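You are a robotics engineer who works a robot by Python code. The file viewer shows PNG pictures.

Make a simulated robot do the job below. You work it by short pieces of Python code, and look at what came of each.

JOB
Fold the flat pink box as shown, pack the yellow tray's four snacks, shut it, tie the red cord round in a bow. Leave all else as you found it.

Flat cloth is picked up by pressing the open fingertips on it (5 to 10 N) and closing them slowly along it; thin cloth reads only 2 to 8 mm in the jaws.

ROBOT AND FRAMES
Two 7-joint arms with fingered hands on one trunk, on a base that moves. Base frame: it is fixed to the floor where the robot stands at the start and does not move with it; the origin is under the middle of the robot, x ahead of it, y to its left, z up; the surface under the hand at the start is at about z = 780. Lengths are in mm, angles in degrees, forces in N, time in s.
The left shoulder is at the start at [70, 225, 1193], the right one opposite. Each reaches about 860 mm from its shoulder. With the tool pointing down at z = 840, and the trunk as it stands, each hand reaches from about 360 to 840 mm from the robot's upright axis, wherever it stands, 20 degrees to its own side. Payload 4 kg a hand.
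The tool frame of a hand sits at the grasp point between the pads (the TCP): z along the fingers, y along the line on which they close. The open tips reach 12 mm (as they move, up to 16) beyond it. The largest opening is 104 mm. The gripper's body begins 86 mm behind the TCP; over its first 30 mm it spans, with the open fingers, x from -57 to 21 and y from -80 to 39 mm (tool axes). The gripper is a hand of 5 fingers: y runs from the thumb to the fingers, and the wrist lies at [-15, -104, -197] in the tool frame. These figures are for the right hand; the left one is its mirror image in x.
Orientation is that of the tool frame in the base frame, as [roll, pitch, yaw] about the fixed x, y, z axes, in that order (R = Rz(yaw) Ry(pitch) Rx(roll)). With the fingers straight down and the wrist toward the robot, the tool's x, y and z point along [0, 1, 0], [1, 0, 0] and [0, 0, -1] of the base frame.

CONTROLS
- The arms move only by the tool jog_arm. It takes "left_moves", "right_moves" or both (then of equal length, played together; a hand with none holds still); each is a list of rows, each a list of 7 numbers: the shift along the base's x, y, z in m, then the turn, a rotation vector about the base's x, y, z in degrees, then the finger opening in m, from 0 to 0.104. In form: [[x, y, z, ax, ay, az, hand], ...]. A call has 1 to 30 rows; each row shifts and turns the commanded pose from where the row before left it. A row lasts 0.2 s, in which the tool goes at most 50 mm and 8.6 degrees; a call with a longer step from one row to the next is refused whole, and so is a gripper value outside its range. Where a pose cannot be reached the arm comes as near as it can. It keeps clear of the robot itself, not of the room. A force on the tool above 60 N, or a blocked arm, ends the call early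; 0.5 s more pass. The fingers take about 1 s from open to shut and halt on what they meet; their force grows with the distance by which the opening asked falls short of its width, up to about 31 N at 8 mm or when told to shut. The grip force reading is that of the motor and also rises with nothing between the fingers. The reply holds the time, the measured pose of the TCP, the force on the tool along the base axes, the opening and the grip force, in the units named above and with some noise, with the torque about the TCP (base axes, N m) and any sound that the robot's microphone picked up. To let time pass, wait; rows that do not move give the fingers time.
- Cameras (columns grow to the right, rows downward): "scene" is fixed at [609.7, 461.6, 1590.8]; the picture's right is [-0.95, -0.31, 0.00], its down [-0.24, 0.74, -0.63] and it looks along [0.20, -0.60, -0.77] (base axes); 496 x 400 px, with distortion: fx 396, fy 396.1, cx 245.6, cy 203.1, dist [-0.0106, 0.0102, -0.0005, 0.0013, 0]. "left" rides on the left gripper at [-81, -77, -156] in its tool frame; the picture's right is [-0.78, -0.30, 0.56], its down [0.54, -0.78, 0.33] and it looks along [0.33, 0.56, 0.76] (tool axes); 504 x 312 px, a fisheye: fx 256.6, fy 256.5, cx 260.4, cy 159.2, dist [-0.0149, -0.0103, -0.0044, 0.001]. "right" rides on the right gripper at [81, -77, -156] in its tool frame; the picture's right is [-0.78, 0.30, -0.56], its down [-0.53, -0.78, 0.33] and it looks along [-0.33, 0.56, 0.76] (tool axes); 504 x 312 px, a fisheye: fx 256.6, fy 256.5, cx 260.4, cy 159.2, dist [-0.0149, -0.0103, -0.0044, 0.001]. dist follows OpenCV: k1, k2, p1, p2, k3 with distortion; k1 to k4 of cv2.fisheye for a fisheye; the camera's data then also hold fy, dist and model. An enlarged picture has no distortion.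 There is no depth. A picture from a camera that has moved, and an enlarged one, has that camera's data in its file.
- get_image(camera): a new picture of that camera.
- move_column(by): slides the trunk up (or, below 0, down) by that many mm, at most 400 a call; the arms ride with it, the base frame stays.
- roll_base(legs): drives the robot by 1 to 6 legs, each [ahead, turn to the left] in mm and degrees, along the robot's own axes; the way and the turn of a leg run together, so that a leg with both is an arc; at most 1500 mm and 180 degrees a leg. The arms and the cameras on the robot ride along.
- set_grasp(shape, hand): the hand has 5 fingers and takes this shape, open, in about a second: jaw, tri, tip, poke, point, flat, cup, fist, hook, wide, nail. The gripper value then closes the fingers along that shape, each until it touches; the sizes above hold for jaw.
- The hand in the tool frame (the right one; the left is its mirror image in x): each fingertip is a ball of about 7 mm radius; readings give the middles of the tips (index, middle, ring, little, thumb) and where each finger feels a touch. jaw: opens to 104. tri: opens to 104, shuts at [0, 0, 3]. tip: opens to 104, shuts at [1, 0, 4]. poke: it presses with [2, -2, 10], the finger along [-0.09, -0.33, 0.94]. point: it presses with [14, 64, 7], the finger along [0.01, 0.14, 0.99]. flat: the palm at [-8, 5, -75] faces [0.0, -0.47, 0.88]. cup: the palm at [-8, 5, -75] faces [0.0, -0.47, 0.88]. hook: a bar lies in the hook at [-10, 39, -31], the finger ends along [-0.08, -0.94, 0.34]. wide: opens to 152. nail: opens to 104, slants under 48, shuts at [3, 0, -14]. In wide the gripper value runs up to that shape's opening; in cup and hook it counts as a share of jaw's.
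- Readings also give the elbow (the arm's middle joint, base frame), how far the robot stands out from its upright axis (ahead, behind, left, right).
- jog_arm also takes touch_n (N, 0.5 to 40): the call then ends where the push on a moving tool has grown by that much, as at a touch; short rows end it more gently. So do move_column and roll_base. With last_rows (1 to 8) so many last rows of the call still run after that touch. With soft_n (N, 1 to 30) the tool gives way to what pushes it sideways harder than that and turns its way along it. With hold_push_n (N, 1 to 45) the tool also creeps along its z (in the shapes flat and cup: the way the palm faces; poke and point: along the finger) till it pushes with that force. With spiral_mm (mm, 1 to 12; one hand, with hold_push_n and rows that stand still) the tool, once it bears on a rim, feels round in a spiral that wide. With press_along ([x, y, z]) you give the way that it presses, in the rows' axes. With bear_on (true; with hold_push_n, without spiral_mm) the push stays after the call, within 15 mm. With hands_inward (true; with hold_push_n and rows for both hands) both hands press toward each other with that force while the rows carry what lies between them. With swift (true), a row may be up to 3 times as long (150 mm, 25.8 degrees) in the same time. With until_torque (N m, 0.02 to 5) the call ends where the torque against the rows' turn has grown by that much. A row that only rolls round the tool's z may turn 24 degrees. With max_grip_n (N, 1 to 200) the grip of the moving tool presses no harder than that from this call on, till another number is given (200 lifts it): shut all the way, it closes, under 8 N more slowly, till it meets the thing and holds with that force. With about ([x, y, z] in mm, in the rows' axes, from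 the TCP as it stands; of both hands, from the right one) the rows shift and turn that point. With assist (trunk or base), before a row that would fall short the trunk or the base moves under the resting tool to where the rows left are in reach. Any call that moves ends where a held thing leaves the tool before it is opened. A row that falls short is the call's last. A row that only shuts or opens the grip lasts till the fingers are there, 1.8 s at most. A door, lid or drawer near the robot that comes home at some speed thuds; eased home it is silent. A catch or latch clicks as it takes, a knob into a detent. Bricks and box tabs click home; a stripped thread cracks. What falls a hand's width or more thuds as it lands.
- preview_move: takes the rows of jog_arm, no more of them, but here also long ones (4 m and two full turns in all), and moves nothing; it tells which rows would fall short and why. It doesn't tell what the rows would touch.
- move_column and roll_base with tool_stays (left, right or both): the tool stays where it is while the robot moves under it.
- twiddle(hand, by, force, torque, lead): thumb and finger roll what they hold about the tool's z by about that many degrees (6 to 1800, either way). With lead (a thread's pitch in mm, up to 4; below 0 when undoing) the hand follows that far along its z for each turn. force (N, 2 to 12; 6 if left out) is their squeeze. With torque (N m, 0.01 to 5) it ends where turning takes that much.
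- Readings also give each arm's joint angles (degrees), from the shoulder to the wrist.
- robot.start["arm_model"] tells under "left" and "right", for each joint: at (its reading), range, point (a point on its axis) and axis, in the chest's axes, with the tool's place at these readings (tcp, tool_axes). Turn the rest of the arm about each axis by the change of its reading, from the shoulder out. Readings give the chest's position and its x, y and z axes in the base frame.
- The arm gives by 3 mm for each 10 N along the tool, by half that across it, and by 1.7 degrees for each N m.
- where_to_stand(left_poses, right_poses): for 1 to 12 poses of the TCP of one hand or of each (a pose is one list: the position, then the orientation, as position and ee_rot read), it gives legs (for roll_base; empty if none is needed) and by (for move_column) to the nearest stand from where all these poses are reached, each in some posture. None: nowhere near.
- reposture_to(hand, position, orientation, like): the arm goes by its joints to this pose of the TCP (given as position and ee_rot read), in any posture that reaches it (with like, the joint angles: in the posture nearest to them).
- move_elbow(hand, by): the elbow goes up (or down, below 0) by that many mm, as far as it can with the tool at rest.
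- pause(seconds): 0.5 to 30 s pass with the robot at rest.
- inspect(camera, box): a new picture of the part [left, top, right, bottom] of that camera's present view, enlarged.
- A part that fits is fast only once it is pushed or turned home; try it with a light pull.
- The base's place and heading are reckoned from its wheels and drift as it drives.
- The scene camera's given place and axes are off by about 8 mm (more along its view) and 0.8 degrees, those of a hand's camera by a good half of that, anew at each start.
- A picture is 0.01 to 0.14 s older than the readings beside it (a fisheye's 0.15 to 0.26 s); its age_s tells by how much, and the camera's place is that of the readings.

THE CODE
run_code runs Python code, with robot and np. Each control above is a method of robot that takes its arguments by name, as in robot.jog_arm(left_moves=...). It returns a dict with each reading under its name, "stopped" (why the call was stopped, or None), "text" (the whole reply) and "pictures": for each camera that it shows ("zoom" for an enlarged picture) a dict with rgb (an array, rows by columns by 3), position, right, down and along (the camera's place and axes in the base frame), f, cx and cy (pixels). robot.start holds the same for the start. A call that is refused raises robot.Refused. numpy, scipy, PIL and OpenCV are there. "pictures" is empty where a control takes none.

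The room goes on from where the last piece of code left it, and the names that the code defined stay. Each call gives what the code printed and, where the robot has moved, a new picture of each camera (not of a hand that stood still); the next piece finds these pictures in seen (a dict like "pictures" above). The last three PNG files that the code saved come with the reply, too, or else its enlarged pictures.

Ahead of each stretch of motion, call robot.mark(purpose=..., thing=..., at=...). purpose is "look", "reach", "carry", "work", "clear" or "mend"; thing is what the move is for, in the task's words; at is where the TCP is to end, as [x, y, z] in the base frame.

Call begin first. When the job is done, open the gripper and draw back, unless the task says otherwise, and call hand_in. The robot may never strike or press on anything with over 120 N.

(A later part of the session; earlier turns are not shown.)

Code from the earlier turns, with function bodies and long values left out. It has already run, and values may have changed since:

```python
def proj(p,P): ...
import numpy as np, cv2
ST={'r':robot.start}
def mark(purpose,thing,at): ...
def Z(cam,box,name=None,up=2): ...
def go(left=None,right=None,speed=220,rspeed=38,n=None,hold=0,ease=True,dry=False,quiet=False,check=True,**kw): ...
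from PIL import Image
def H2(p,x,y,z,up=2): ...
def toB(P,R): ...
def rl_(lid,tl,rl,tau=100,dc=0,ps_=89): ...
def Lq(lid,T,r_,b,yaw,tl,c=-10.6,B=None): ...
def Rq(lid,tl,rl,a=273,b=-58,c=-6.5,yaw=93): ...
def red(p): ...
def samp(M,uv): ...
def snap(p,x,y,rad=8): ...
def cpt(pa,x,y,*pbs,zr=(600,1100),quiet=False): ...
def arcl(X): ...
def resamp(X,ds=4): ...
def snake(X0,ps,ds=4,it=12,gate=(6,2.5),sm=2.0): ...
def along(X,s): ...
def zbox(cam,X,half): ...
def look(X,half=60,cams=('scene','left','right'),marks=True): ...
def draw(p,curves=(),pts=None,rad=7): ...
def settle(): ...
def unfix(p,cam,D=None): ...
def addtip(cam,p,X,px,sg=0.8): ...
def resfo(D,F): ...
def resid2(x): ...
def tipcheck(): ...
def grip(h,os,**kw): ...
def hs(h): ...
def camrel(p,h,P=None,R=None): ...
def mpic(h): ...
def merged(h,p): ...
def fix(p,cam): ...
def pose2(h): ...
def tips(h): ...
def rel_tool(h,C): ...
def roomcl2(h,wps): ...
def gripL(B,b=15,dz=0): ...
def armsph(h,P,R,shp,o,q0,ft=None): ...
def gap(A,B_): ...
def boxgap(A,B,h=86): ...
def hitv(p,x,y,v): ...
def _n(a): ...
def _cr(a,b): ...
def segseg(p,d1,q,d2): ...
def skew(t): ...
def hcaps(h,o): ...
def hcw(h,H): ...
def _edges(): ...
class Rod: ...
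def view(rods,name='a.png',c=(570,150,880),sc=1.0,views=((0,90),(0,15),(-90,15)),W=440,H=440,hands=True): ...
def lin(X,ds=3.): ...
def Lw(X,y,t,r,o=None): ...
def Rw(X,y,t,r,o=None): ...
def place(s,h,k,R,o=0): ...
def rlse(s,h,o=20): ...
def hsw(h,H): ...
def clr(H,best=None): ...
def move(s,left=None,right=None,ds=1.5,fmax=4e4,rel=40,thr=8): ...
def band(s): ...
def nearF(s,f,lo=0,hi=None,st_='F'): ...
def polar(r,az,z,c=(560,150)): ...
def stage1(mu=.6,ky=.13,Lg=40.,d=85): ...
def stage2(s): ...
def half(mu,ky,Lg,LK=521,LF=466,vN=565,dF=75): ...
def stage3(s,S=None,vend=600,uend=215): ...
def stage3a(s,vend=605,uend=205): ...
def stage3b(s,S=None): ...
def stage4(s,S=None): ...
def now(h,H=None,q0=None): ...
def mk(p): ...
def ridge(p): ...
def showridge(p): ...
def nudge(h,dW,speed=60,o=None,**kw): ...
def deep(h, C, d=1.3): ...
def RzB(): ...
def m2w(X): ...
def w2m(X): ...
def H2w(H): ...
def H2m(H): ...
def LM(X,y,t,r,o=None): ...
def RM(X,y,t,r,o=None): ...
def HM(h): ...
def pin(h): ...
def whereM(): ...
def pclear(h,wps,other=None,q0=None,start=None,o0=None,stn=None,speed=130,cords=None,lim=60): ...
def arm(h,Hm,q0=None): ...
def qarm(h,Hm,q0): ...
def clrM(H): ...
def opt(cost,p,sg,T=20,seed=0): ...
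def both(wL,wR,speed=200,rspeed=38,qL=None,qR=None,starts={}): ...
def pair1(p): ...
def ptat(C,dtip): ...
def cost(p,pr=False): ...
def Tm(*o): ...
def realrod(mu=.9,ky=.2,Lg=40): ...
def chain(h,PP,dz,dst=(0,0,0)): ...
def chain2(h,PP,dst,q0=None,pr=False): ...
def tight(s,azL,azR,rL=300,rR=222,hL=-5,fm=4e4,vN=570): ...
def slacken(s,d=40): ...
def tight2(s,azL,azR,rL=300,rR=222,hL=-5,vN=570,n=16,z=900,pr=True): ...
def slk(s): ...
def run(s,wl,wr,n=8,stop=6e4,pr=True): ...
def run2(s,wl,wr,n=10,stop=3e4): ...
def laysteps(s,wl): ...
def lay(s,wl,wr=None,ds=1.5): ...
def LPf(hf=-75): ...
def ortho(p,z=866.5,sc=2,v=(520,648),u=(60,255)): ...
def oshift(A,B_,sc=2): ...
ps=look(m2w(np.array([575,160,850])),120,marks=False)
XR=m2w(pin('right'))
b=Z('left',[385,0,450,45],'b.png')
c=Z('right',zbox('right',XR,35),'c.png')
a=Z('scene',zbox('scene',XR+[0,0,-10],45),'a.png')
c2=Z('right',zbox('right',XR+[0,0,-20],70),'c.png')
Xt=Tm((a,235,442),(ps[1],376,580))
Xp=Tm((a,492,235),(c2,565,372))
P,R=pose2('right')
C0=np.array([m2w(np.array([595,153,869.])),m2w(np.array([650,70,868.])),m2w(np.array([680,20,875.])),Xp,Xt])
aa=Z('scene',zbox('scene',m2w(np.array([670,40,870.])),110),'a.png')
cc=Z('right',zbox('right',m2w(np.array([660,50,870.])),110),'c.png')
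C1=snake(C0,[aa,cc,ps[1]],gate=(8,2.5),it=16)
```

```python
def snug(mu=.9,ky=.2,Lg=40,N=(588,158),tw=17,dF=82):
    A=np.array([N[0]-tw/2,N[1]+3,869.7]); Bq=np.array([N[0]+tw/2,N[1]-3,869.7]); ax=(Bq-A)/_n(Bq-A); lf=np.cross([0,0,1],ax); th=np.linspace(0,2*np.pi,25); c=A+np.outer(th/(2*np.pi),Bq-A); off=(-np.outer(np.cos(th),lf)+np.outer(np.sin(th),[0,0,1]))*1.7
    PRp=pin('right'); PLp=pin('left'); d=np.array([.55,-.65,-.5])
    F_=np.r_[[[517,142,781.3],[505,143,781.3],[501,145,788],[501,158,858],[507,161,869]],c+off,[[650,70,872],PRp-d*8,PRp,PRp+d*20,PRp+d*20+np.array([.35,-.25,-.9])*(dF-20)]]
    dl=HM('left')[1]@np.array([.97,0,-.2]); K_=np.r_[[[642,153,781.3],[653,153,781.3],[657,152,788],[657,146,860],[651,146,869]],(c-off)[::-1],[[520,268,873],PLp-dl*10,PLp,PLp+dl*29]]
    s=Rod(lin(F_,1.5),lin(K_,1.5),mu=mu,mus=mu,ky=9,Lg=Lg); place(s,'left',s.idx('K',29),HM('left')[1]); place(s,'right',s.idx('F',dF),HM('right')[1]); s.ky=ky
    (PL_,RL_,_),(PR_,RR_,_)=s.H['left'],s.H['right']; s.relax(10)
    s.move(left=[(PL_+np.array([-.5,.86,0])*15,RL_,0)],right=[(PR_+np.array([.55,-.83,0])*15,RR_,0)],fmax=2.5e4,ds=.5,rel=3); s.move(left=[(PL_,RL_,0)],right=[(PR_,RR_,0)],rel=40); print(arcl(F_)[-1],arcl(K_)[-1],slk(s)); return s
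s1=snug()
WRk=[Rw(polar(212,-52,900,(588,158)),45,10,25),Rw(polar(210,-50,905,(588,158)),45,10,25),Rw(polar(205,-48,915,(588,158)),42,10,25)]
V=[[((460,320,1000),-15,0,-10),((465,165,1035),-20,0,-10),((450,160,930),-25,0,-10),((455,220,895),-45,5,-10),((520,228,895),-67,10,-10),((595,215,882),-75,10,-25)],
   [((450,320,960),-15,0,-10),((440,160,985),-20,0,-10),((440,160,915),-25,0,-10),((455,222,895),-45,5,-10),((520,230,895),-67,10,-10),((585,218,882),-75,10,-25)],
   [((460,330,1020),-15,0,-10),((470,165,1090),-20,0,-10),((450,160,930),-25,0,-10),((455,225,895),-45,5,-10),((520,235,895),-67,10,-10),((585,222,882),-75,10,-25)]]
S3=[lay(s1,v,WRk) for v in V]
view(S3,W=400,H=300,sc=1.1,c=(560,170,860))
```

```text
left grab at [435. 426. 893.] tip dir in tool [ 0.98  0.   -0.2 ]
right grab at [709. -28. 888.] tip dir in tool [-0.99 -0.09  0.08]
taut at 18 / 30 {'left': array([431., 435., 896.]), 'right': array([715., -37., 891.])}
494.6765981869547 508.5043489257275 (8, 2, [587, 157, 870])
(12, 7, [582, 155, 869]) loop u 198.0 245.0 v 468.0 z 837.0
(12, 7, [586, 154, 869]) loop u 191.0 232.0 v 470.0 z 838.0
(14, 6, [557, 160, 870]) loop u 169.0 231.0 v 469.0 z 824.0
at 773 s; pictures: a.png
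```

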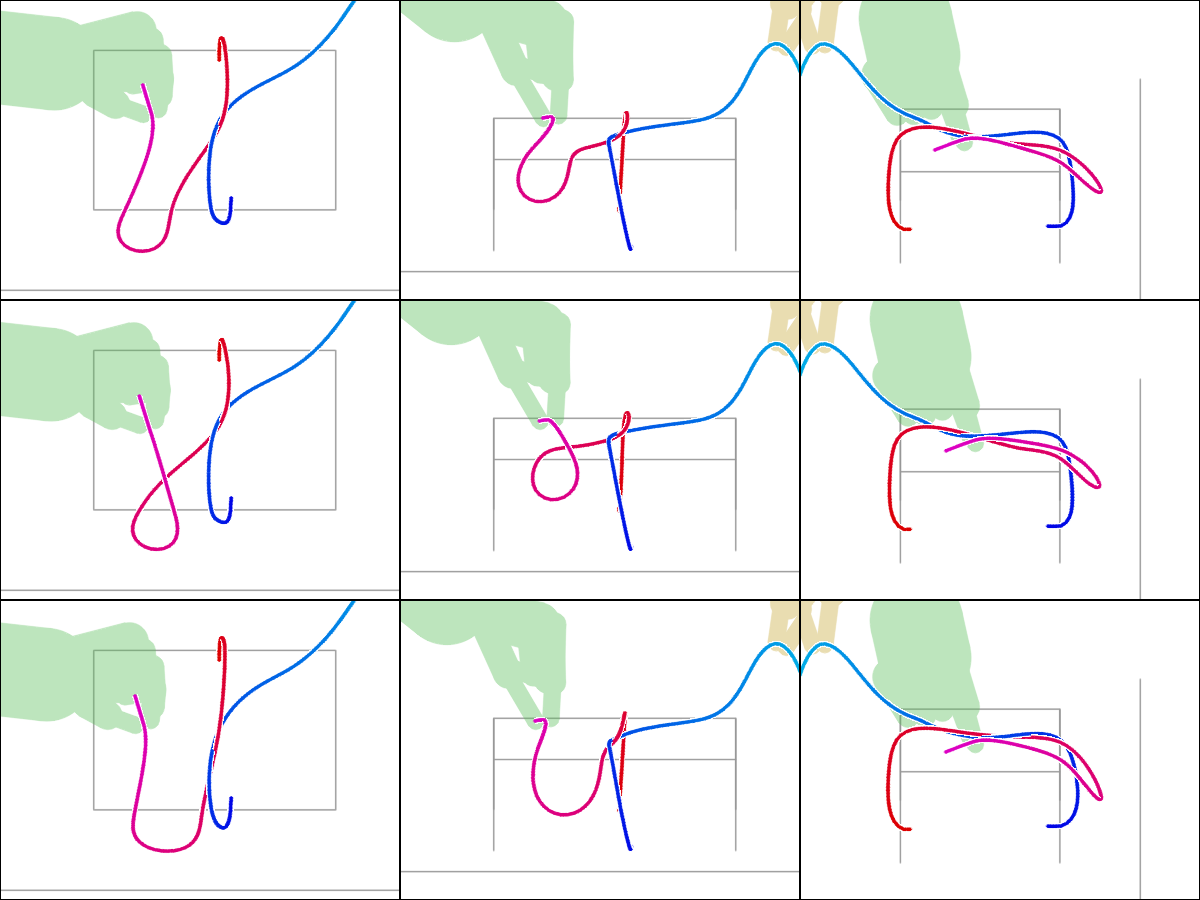

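```python
def sweep(s,ul=None,S=None,rel=True,uend=-135,vend=468):
    s=s.cp(); K_=s.x[s.nF+30:]; ov=K_[K_[:,0]<503]; ul=ul or ov[:,1].max(); mx=0
    W_=[((590,90,1050),30,10,15),((490,ul+5,1010),25,15,15),((455,ul+60,930),20,15,15),((455,ul+55,830),20,20,15),((430,ul,800),20,20,15),((440,ul-80,795),15,25,15),((vend,ul+uend,795),15,25,25)]
    for w in W_:
        s.move(right=[Rw(*w)],ds=1.5,rel=0,fmax=1.5e4); mx=max(mx,s.F['right'])
        if S is not None: S.append(s.cp())
    if rel: rlse(s,'right'); s.move(right=[Rw((440,ul-140,860),30,15,15)],ds=4,rel=60)
    print(slk(s),round(mx)); return s
S4=[sweep(s) for s in S3]
view(S4,W=400,H=300,sc=1.3,c=(530,180,850),hands=False)
```

```text
taut at 45 / 54 {'right': array([438., 175., 799.])}
taut at 1 / 50 {'right': array([439., 172., 799.])}
(15, 12, [546, 176, 868]) 25982
taut at 19 / 54 {'right': array([434., 201., 801.])}
taut at 19 / 75 {'right': array([443., 172., 800.])}
(18, 11, [555, 183, 871]) 23003
taut at 47 / 54 {'right': array([438., 159., 799.])}
taut at 1 / 48 {'right': array([440., 156., 799.])}
(15, 10, [531, 171, 870]) 23363
at 773 s; pictures: a.png
```

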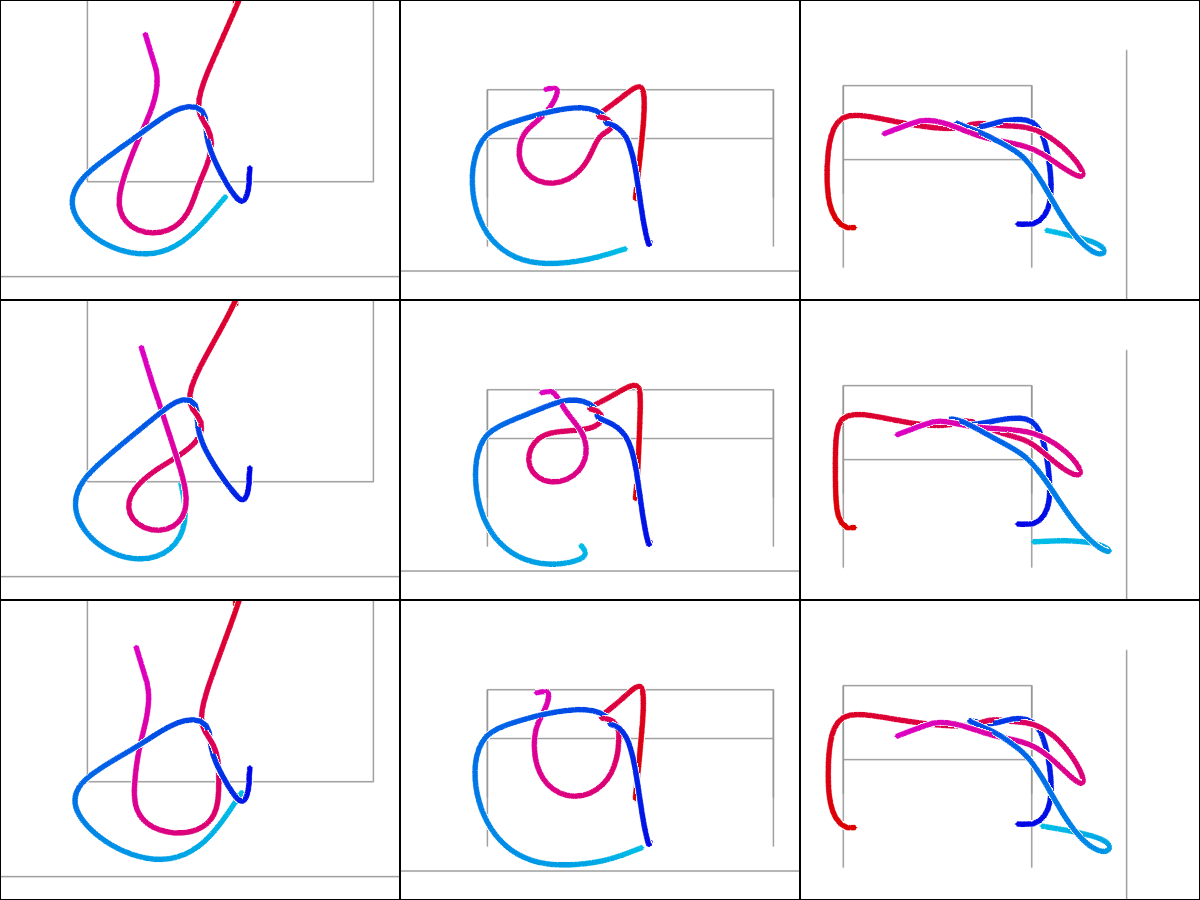

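```python
sh=half(.9,.2,40); sa=stage3a(sh); S=[sa.cp()]; sb=stage3b(sa,S); 
view(S,W=400,H=300,sc=1.3,c=(530,180,850),hands=False); print(slk(sa),slk(sb), sh.nF*6,(sh.n-sh.nF)*6,s1.nF*6,(s1.n-s1.nF)*6)
```

```text
left grab at [377. 371. 904.] tip dir in tool [ 0.92 -0.23 -0.33]
right grab at [708. -11. 895.] tip dir in tool [-0.74  0.15 -0.65]
taut at 18 / 41 {'left': array([365., 387., 909.]), 'right': array([721., -28., 899.])}
F 156..174 K 180..198 slack 6 N [566. 150. 883.]
loop u 179.0 234.0 v 468.0 z 836.0
   close {'rtable': (1.3, 'thumb')}
F 120..166 K 200..245 slack 18 N [538. 162. 870.]
(8, 8, [560, 146, 870]) (14, 12, [538, 162, 870]) 474 528 498 516
at 773 s; pictures: a.png
```

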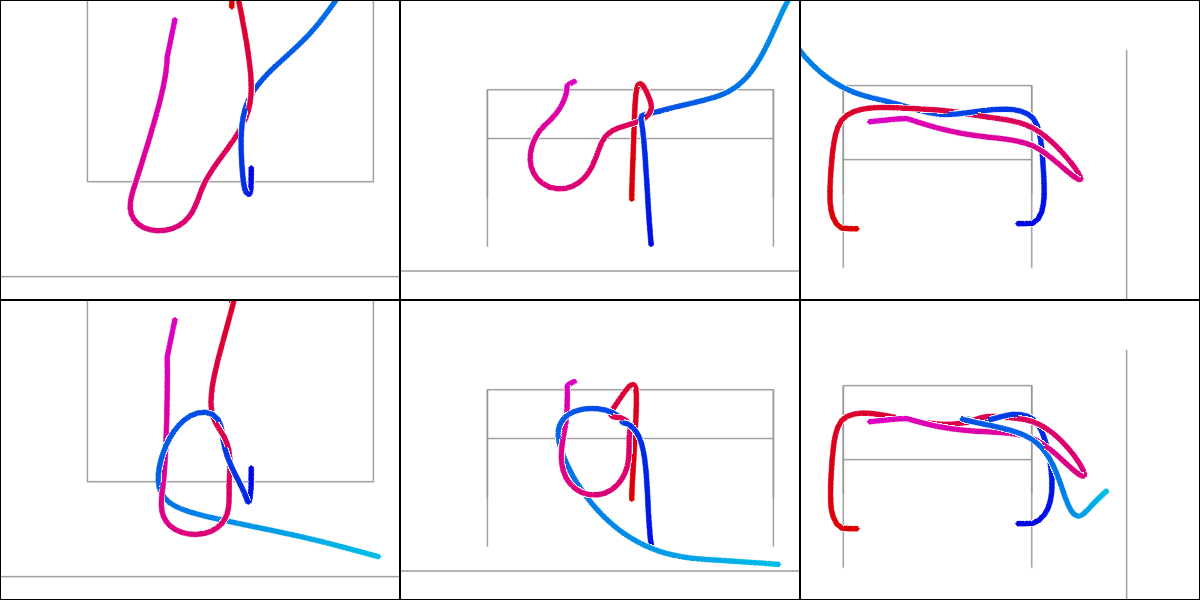

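```python
def sweep2(s,W_,S=None,rel=True):
    s=s.cp(); mx=0
    for w in W_:
        s.move(right=[Rw(*w)],ds=1.5,rel=0,fmax=1.5e4); mx=max(mx,s.F['right'])
        if S is not None: S.append(s.cp())
    if rel: X=np.array(W_[-1][0]); rlse(s,'right'); s.move(right=[Rw(X+[-25,-5,65],30,15,15)],ds=4,rel=60)
    print(slk(s),round(mx)); return s
def Wsw(ul,d=45,v1=435): return [((580,100,1055),30,10,15),((480,ul-20,1020),25,15,15),((v1,ul+d,930),20,15,15),((v1,ul+d,825),20,20,15),((425,ul-10,797),20,20,15),((440,ul-90,795),15,25,15),((468,ul-140,795),15,25,25)]
V=[[((460,325,1010),-15,0,-10),((462,155,1060),-20,0,-10),((445,150,930),-25,0,-10),((452,215,895),-45,5,-10),((520,225,895),-67,10,-10),((590,212,882),-75,10,-25)],
   [((460,330,1020),-15,0,-10),((465,150,1080),-20,0,-10),((445,150,930),-25,0,-10),((452,212,895),-45,5,-10),((520,220,895),-67,10,-10),((595,210,882),-75,10,-25)]]
S3=[lay(s1,v,WRk) for v in V]
S4=[sweep2(S3[0],Wsw(232)),sweep2(S3[1],Wsw(220))]
view([S3[0],S4[0],S3[1],S4[1]],W=400,H=300,sc=1.3,c=(530,180,850),hands=False)
```

```text
(12, 8, [576, 157, 868]) loop u 186.0 236.0 v 467.0 z 831.0
(14, 6, [559, 160, 870]) loop u 168.0 222.0 v 467.0 z 829.0
   close {'rtable': (1.3, 'thumb')}
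(14, 10, [532, 166, 871]) 1115
   close {'rtable': (1.3, 'thumb')}
(15, 7, [532, 164, 870]) 884
at 773 s; pictures: a.png
```

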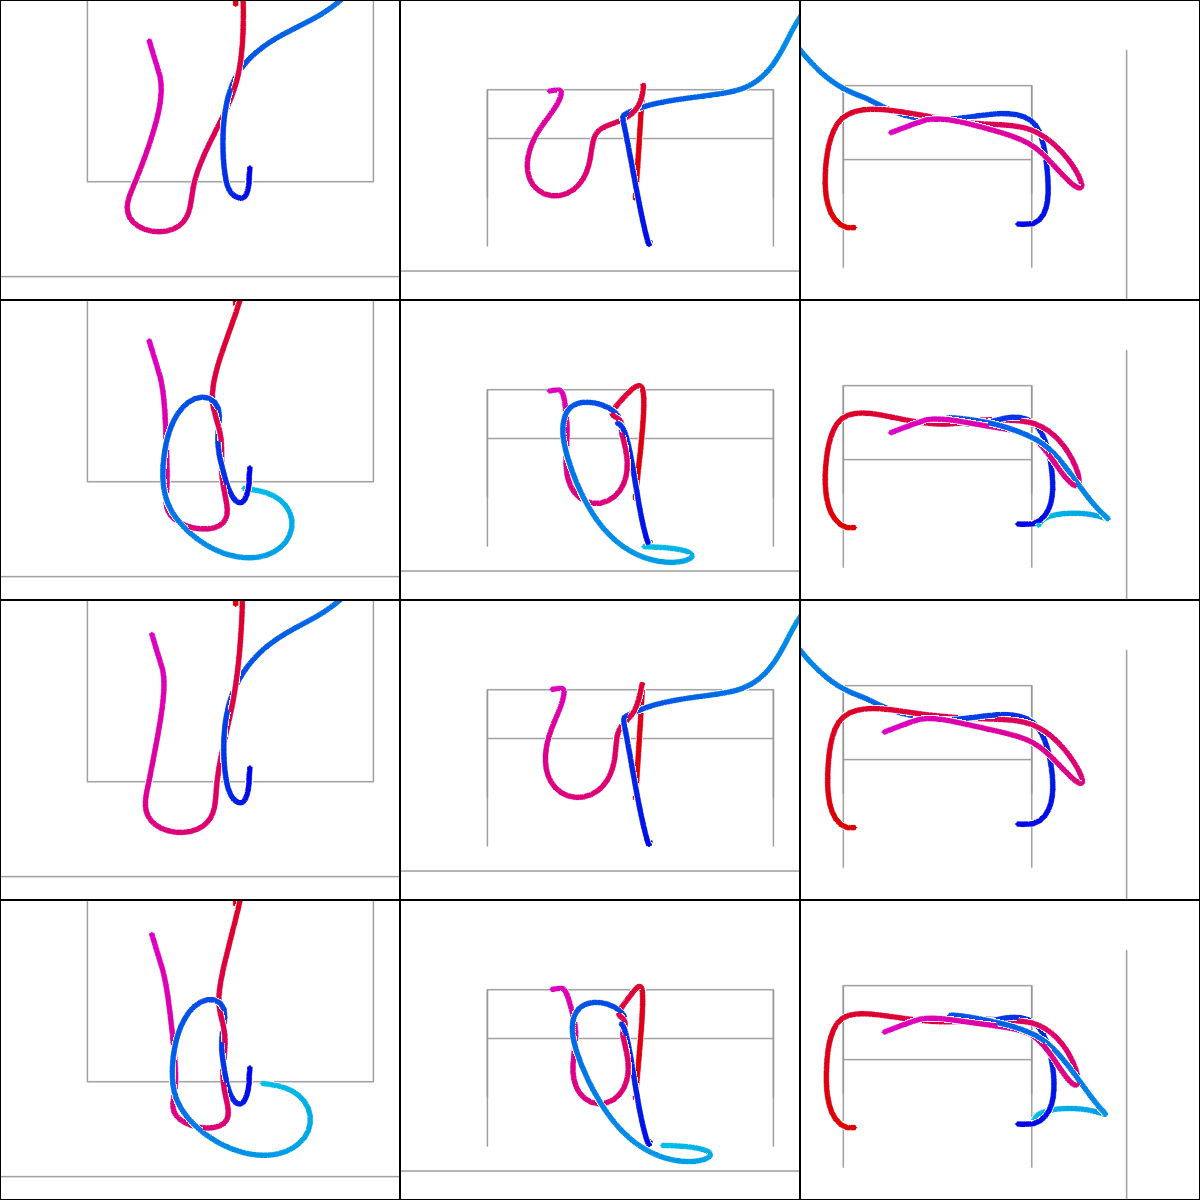

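```python
def Wsw(ul,d=60,v1=452,t=40,ue=-135): return [((580,100,1055),30,10,15),((485,ul-15,1020),25,20,15),((v1,ul+d,925),20,30,15),((v1+10,ul+d,835),15,t,15),((v1+8,ul+d-15,800),10,t,15),((v1-4,ul-10,798),10,t,15),((v1,ul-80,798),10,t,15),((478,ul+ue,798),15,t-5,25)]
s3b=S3[0].cp(); s3b.move(left=[Lw((610,212,882),-75,10,-25)],rel=30)
s3c=S3[1].cp(); s3c.move(left=[Lw((612,212,882),-75,10,-25)],rel=30)
S4=[sweep2(S3[0],Wsw(232,50)),sweep2(S3[1],Wsw(220,60)),sweep2(s3b,Wsw(232,50)),sweep2(s3c,Wsw(220,60))]
view(S4,W=400,H=300,sc=1.3,c=(530,180,850),hands=False)
```

```text
taut at 27 / 47 {'right': array([449., 179., 801.])}
taut at 5 / 59 {'right': array([452., 170., 801.])}
   close {'rtable': (0.4, 'thumb')}
(15, 11, [547, 174, 868]) 17682
taut at 34 / 47 {'right': array([450., 156., 801.])}
taut at 5 / 53 {'right': array([453., 148., 801.])}
   close {'rtable': (0.4, 'thumb')}
(14, 11, [531, 171, 870]) 28623
taut at 38 / 47 {'right': array([450., 162., 801.])}
taut at 5 / 49 {'right': array([453., 154., 801.])}
   close {'rtable': (0.4, 'thumb')}
(15, 12, [539, 175, 868]) 19752
taut at 35 / 47 {'right': array([450., 155., 801.])}
taut at 1 / 52 {'right': array([451., 152., 801.])}
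   close {'rtable': (0.3, 'thumb')}
(14, 10, [530, 170, 869]) 19941
at 773 s; pictures: a.png
```

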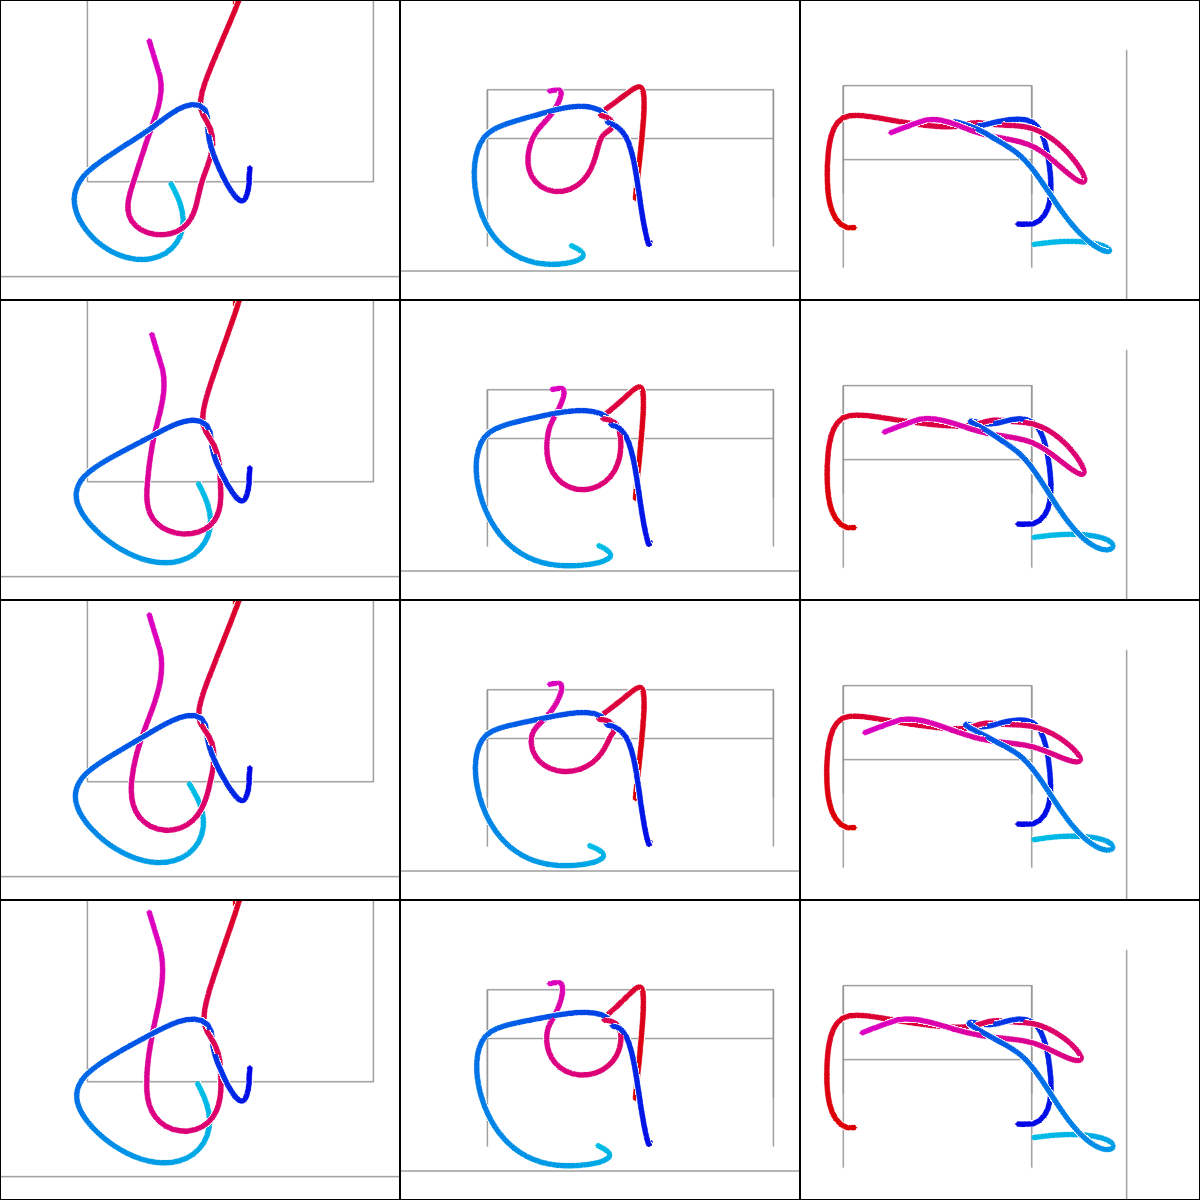

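```python
def under(s):
    # is F below K where they cross in plan view, in front of the wall?
    F_=lin(s.x[:s.nF],1.); K_=lin(s.x[s.nF+25:],1.); F_=F_[(F_[:,0]<502)][:230]; K_=K_[K_[:,0]<502]; D=_n(F_[:,None,:2]-K_[None,:,:2]); i,j=np.where(D<1.2)
    return sorted({(int(F_[a,1]/8)*8,int(np.sign(K_[b,2]-F_[a,2]))) for a,b in zip(i,j)})
S4=[]
for s_,ul in((S3[0],232),(s3c,222)):
    for d in(5,20,35):
        s=sweep2(s_,Wsw(ul,d)); print(d,under(s)); S4.append(s)
view(S4,W=380,H=230,sc=1.2,c=(520,180,835),hands=False)
```

```text
close {'rbox': (2.8, 'middle')}
   close {'rbox': (2.8, 'middle'), 'rtable': (1.9, 'thumb')}
(14, 9, [534, 166, 871]) 1237
5 [(176, 1), (192, 1), (200, 1)]
   close {'rbox': (2.8, 'middle')}
   close {'rbox': (2.8, 'middle'), 'rtable': (1.9, 'thumb')}
(14, 10, [536, 166, 870]) 1087
20 [(192, -1), (200, -1)]
   close {'rbox': (2.8, 'middle')}
   close {'rbox': (2.8, 'middle'), 'rtable': (1.9, 'thumb')}
(14, 10, [536, 166, 870]) 1853
35 [(192, -1), (200, -1)]
   close {'rbox': (2.8, 'middle')}
   close {'rbox': (2.8, 'middle'), 'rtable': (1.9, 'thumb')}
(15, 7, [536, 162, 869]) 645
5 [(176, 1), (192, 1), (200, 1)]
   close {'rbox': (2.8, 'middle')}
   close {'rbox': (2.8, 'middle'), 'rtable': (1.9, 'thumb')}
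(15, 7, [536, 163, 869]) 587
20 [(176, 1), (192, 1), (200, 1)]
   close {'rbox': (2.8, 'middle')}
   close {'rbox': (2.8, 'middle'), 'rtable': (1.9, 'thumb')}
(15, 7, [536, 163, 869]) 794
35 [(168, 1), (192, 1)]
at 773 s; pictures: a.png
```

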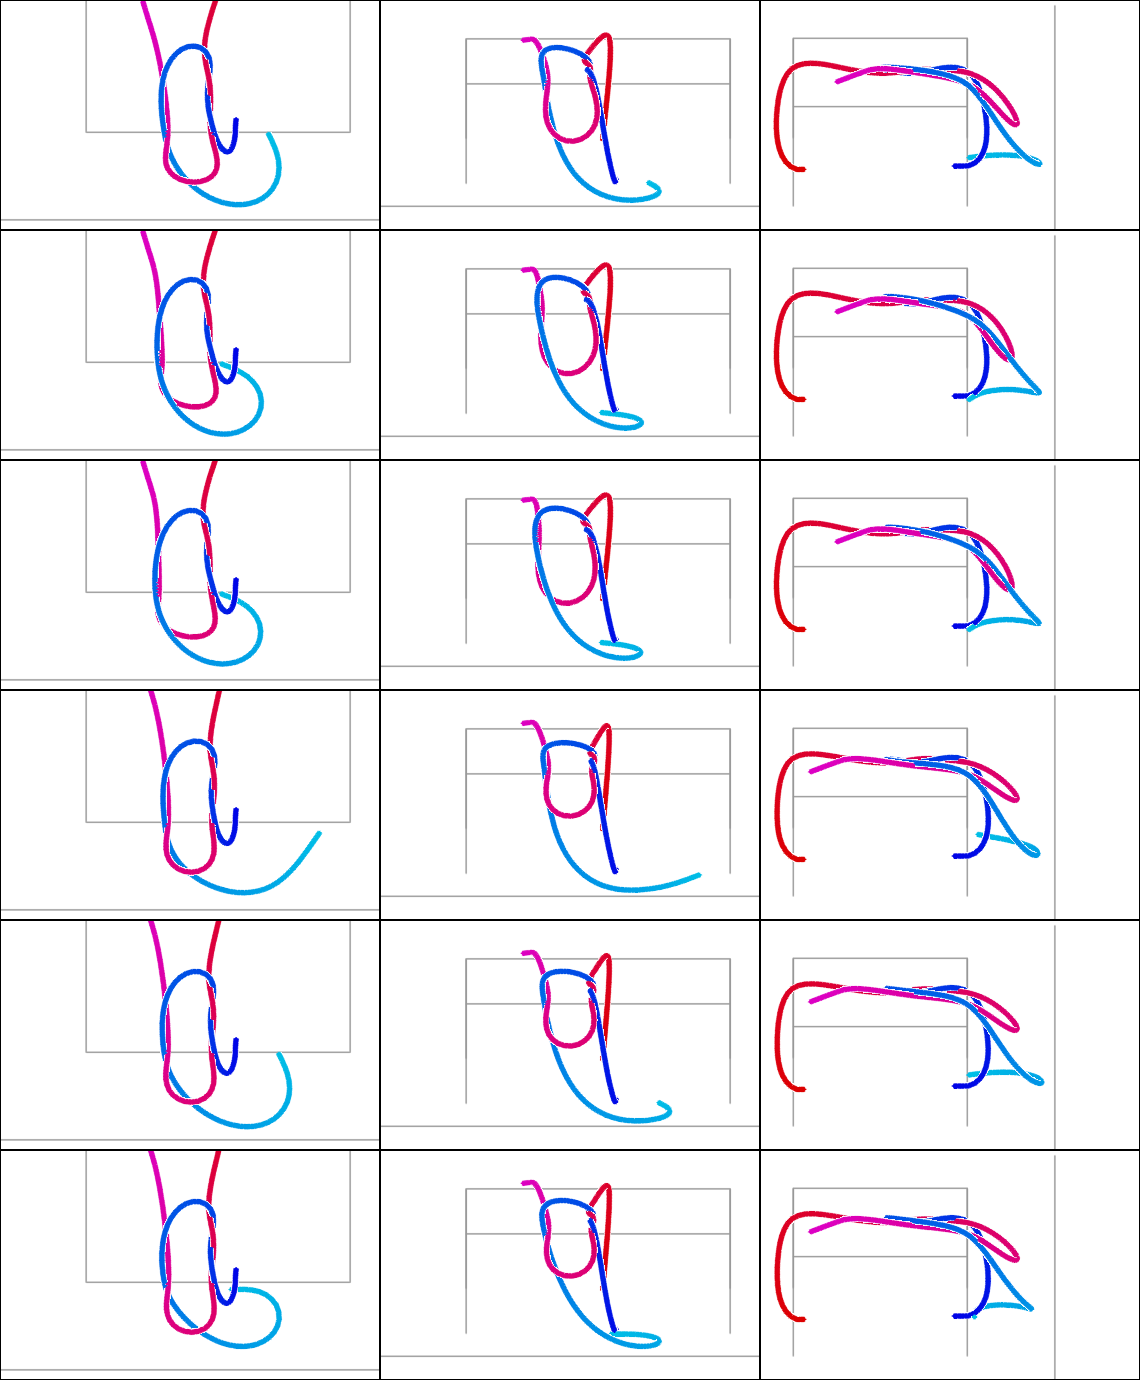

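```python
VL=[((460,330,1020),-15,0,-10),((465,150,1075),-20,0,-10),((445,150,930),-25,0,-10),((452,214,895),-45,5,-10),((520,224,895),-67,10,-10),((605,212,882),-75,10,-25)]
s3=lay(s1,VL,[s1.H['right']])
wL=[LM(*w,0) for w in VL]; print(pclear('left',wL,other=now('right')))
go(wL,None,speed=120,dry=True);
view([s3],W=400,H=300,sc=1.3,c=(530,180,850),hands=False)
```

```text
(12, 6, [564, 158, 869]) loop u 173.0 229.0 v 468.0 z 837.0
({'door': (52, 'upper'), 'box': (8, 'thumb'), 'joint': (21, 'q6/4')}, array([ 55.,  14., -45.,  45.,  95., -80., -53.]), array([ 287.,  394., 1071.]))
32 rows: every row is in reach
at 773 s; pictures: scene, a.png
```

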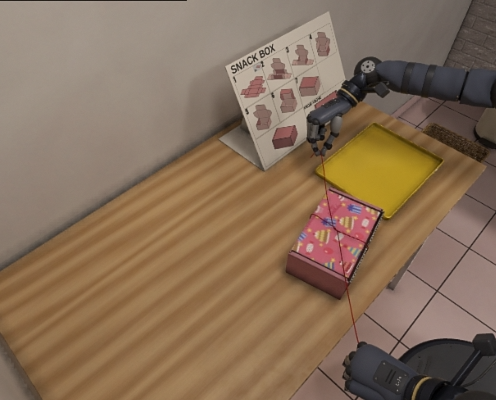

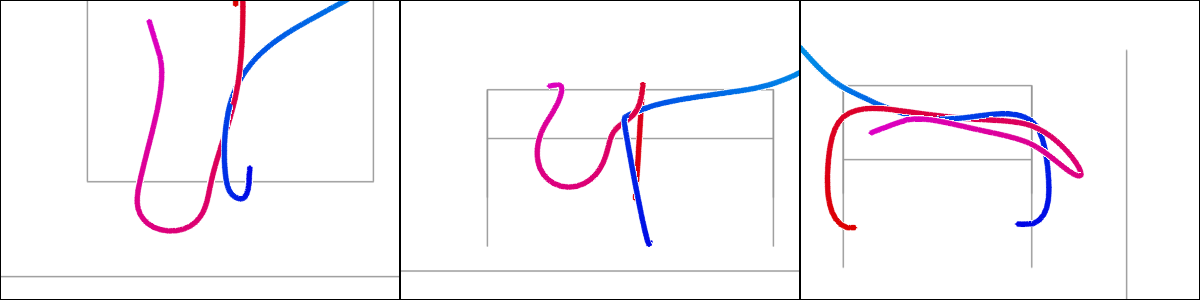

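```python
mark('work','red cord',wL[1][0])
r=go(wL[:2],None,speed=130,rspeed=30); settle(); whereM()
ps=look(m2w(np.array([545,165,880])),110,marks=False)
```

```text
L [ 467.   137.1 1079.3] ytr [-4.9 -0.2 -9.6] F [-0.9 -0.4  0.2] w 0.1 g 3.5 el [ 279  422 1079] q [  56   20  -49  125   44 -103   57]
L pinch(M) [ 463.8  149.7 1074.9] ytr [-20.  -0. -10.]
R pinch(M) [708.5 -27.6 887.8] ytr [45. 10. 25.]
at 777 s; pictures: scene, left, a.png, b.png, c.png
```

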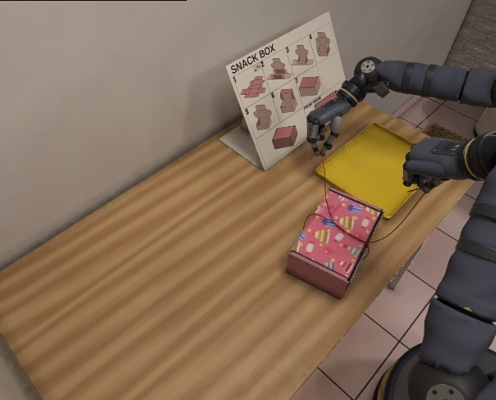

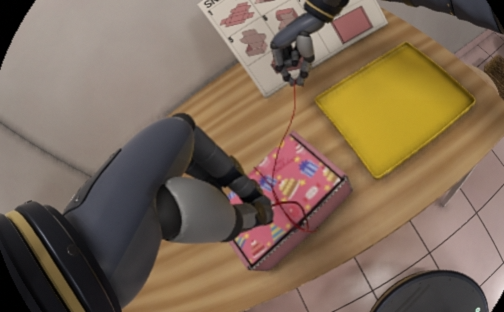

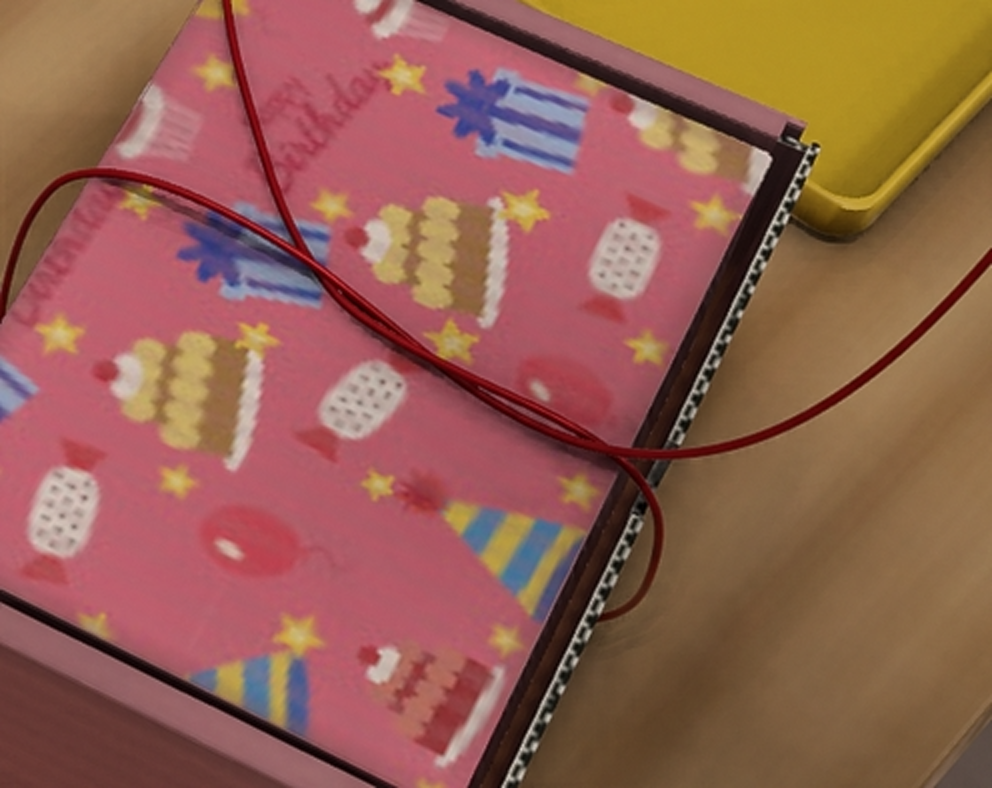

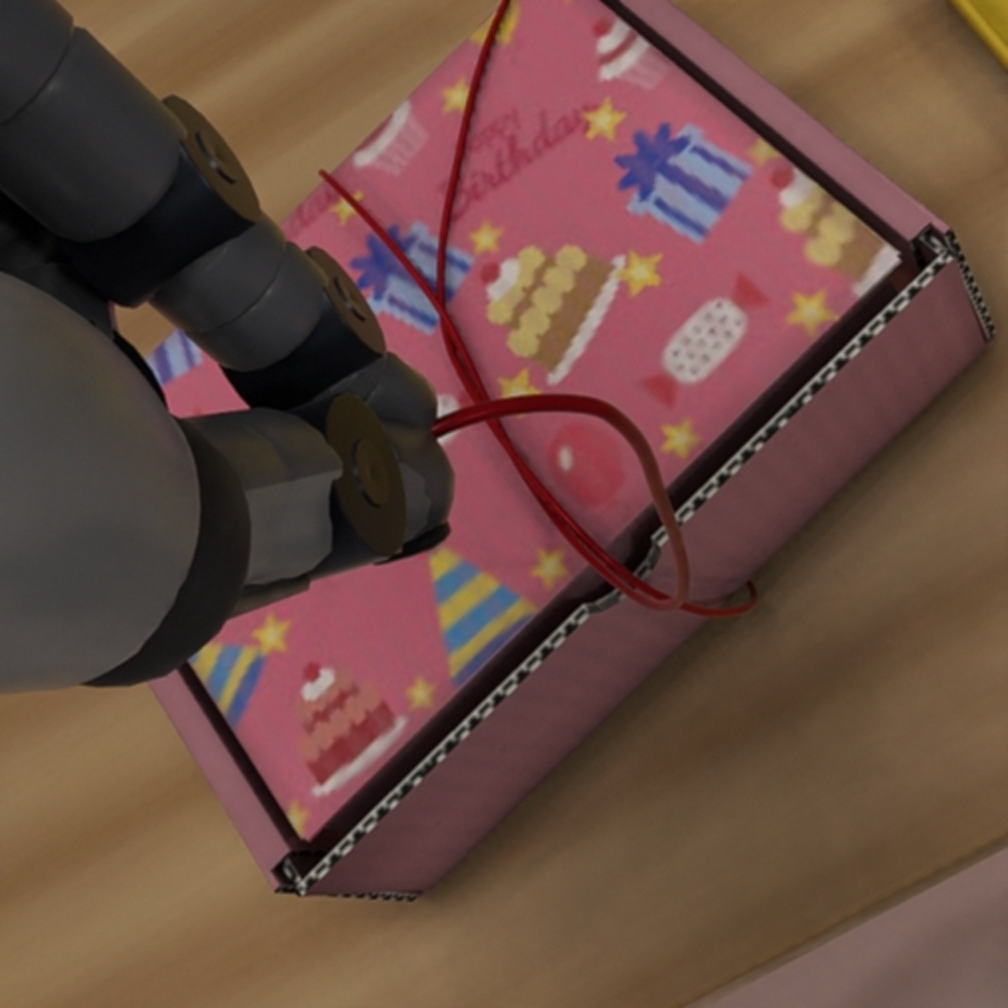

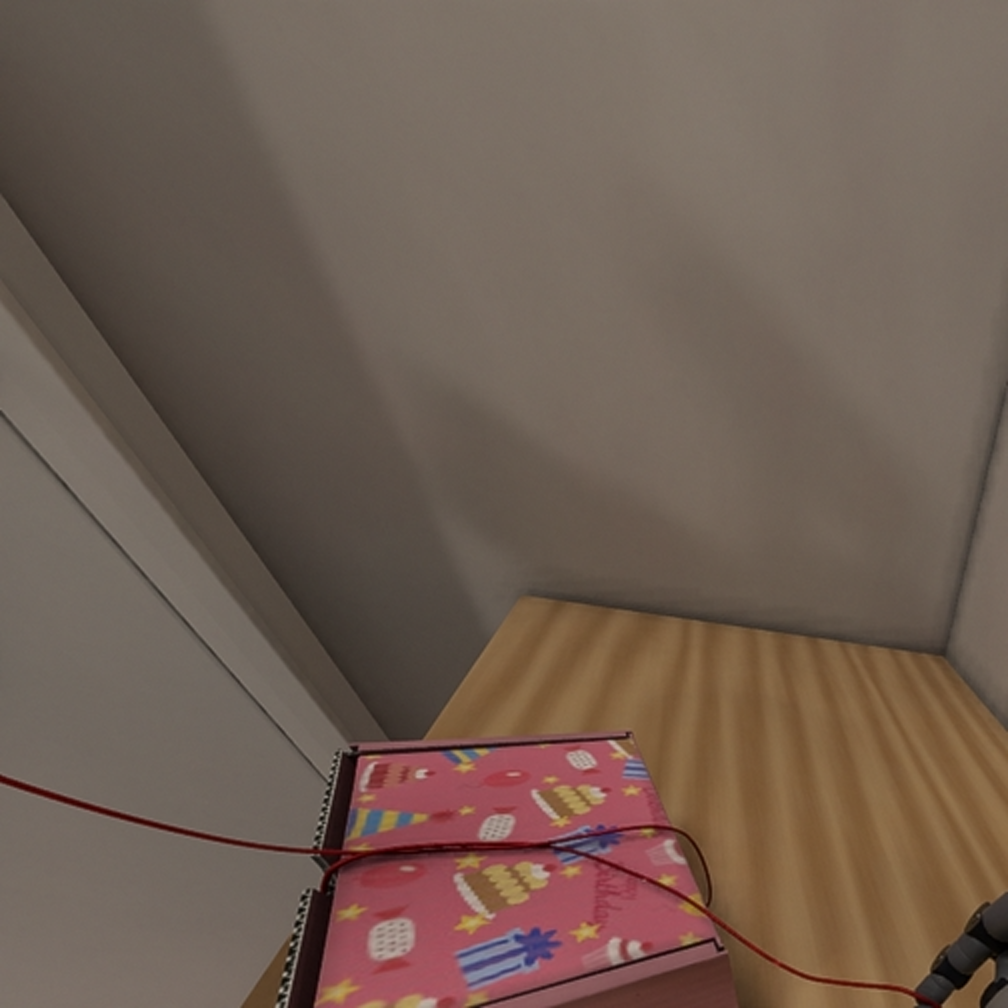

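```python
aa=Z('scene',zbox('scene',m2w(np.array([580,155,840])),130),'a.png'); aa['w']=.4; b=ps[1]; cc=Z('right',[0,40,200,220],'c.png')
Fb=snake(m2w(np.array([[514,142,781.3],[502,146,783],[494,152,800],[493,158,830],[500,160,858],[515,160,870],[540,160,870]])),[aa,b,cc],gate=(9,2.5),it=16); print(w2m(Fb).round()[::2])
Kb=snake(m2w(np.array([[648,153,781.3],[660,153,783],[668,152,800],[668,150,830],[660,148,860],[645,147,871],[610,152,870]])),[aa,b,cc],gate=(9,2.5),it=16); print(w2m(Kb).round()[::2])
def ovl(ps_,Cs,names):
    for p,nm in zip(ps_,names):
        im=cv2.resize(p['rgb'],None,fx=2,fy=2,interpolation=cv2.INTER_CUBIC).copy()
        for C,col in zip(Cs,((0,255,255),(0,255,0),(255,255,0),(255,255,255))):
            for uv in proj(p,C): cv2.circle(im,(int(np.clip((uv[0]+.5)*2,-9e3,9e3)),int(np.clip((uv[1]+.5)*2,-9e3,9e3))),2,col,-1)
        Image.fromarray(im).save(nm)
ovl([aa,cc],[Fb,Kb],['a.png','c.png'])
```

```text
len 125 seen [32 36 16] of 36 rms [0.72 0.22 1.12]
[[517. 143. 775.]
 [512. 143. 780.]
 [509. 144. 787.]
 [506. 146. 795.]
 [504. 148. 803.]
 [503. 150. 813.]
 [502. 152. 822.]
 [502. 154. 830.]
 [503. 155. 838.]
 [504. 156. 844.]
 [506. 157. 849.]
 [508. 158. 854.]
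 [510. 159. 860.]
 [513. 160. 865.]
 [516. 160. 869.]
 [521. 161. 870.]
 [527. 161. 870.]
 [535. 160. 869.]]
len 137 seen [30 38 33] of 38 rms [1.07 0.27 0.27]
[[651. 153. 780.]
 [654. 153. 786.]
 [657. 153. 792.]
 [659. 152. 798.]
 [661. 152. 804.]
 [662. 151. 810.]
 [662. 151. 817.]
 [662. 150. 824.]
 [661. 150. 831.]
 [661. 150. 839.]
 [659. 149. 846.]
 [658. 149. 854.]
 [655. 148. 860.]
 [651. 148. 865.]
 [646. 147. 869.]
 [639. 147. 872.]
 [631. 146. 874.]
 [622. 146. 874.]
 [612. 147. 874.]]
at 777 s; pictures: a.png, c.png
```

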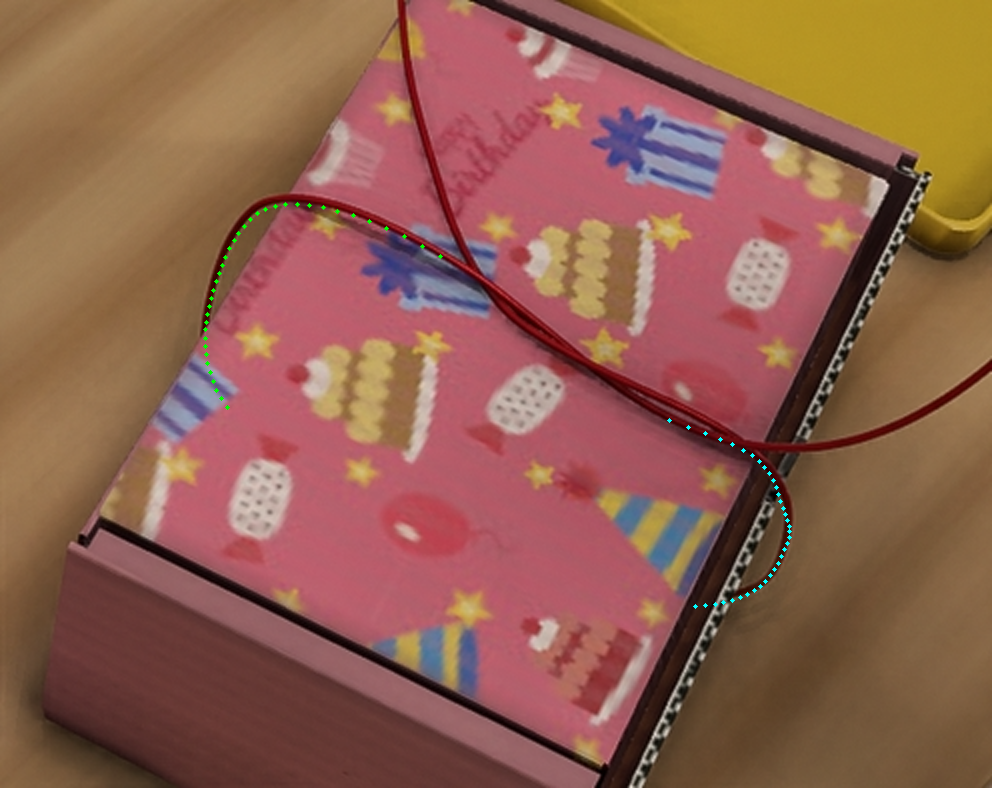

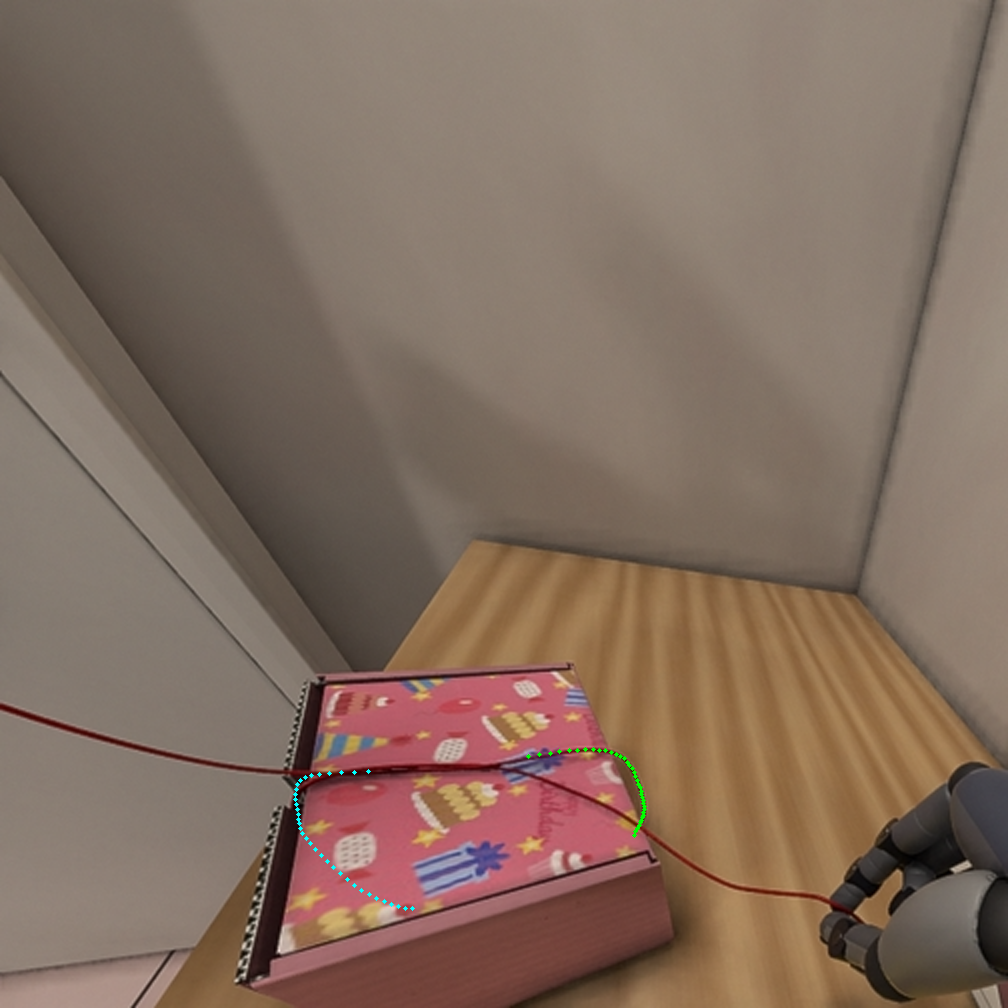

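```python
wL=[LM((450,185,990),-22,0,-10,0),LM((443,188,925),-25,0,-10,0),LM((452,232,893),-45,5,-10,0)]
print(pclear('left',wL))
mark('work','red cord',wL[-1][0])
r=go(wL,None,speed=100,rspeed=30); settle(); whereM()
ps=look(m2w(np.array([510,185,850])),110,marks=False)
```

```text
({'door': (22, 'upper'), 'box': (50, 'index')}, array([ 34.,  47., -56., 120.,  52., -54.,  17.]), array([ 117.,  515., 1055.]))
L [433.7 211.7 896.2] ytr [-30.2   5.3  -9.7] F [ 1.  -0.5 -0.7] w 0.1 g 4.1 el [ 114  514 1053] q [ 33  47 -55 120  51 -54  17]
L pinch(M) [451.3 231.5 892.1] ytr [-45.   5. -10.]
R pinch(M) [708.5 -27.4 887.9] ytr [45. 10. 25.]
at 781 s; pictures: scene, left, a.png, b.png, c.png
```

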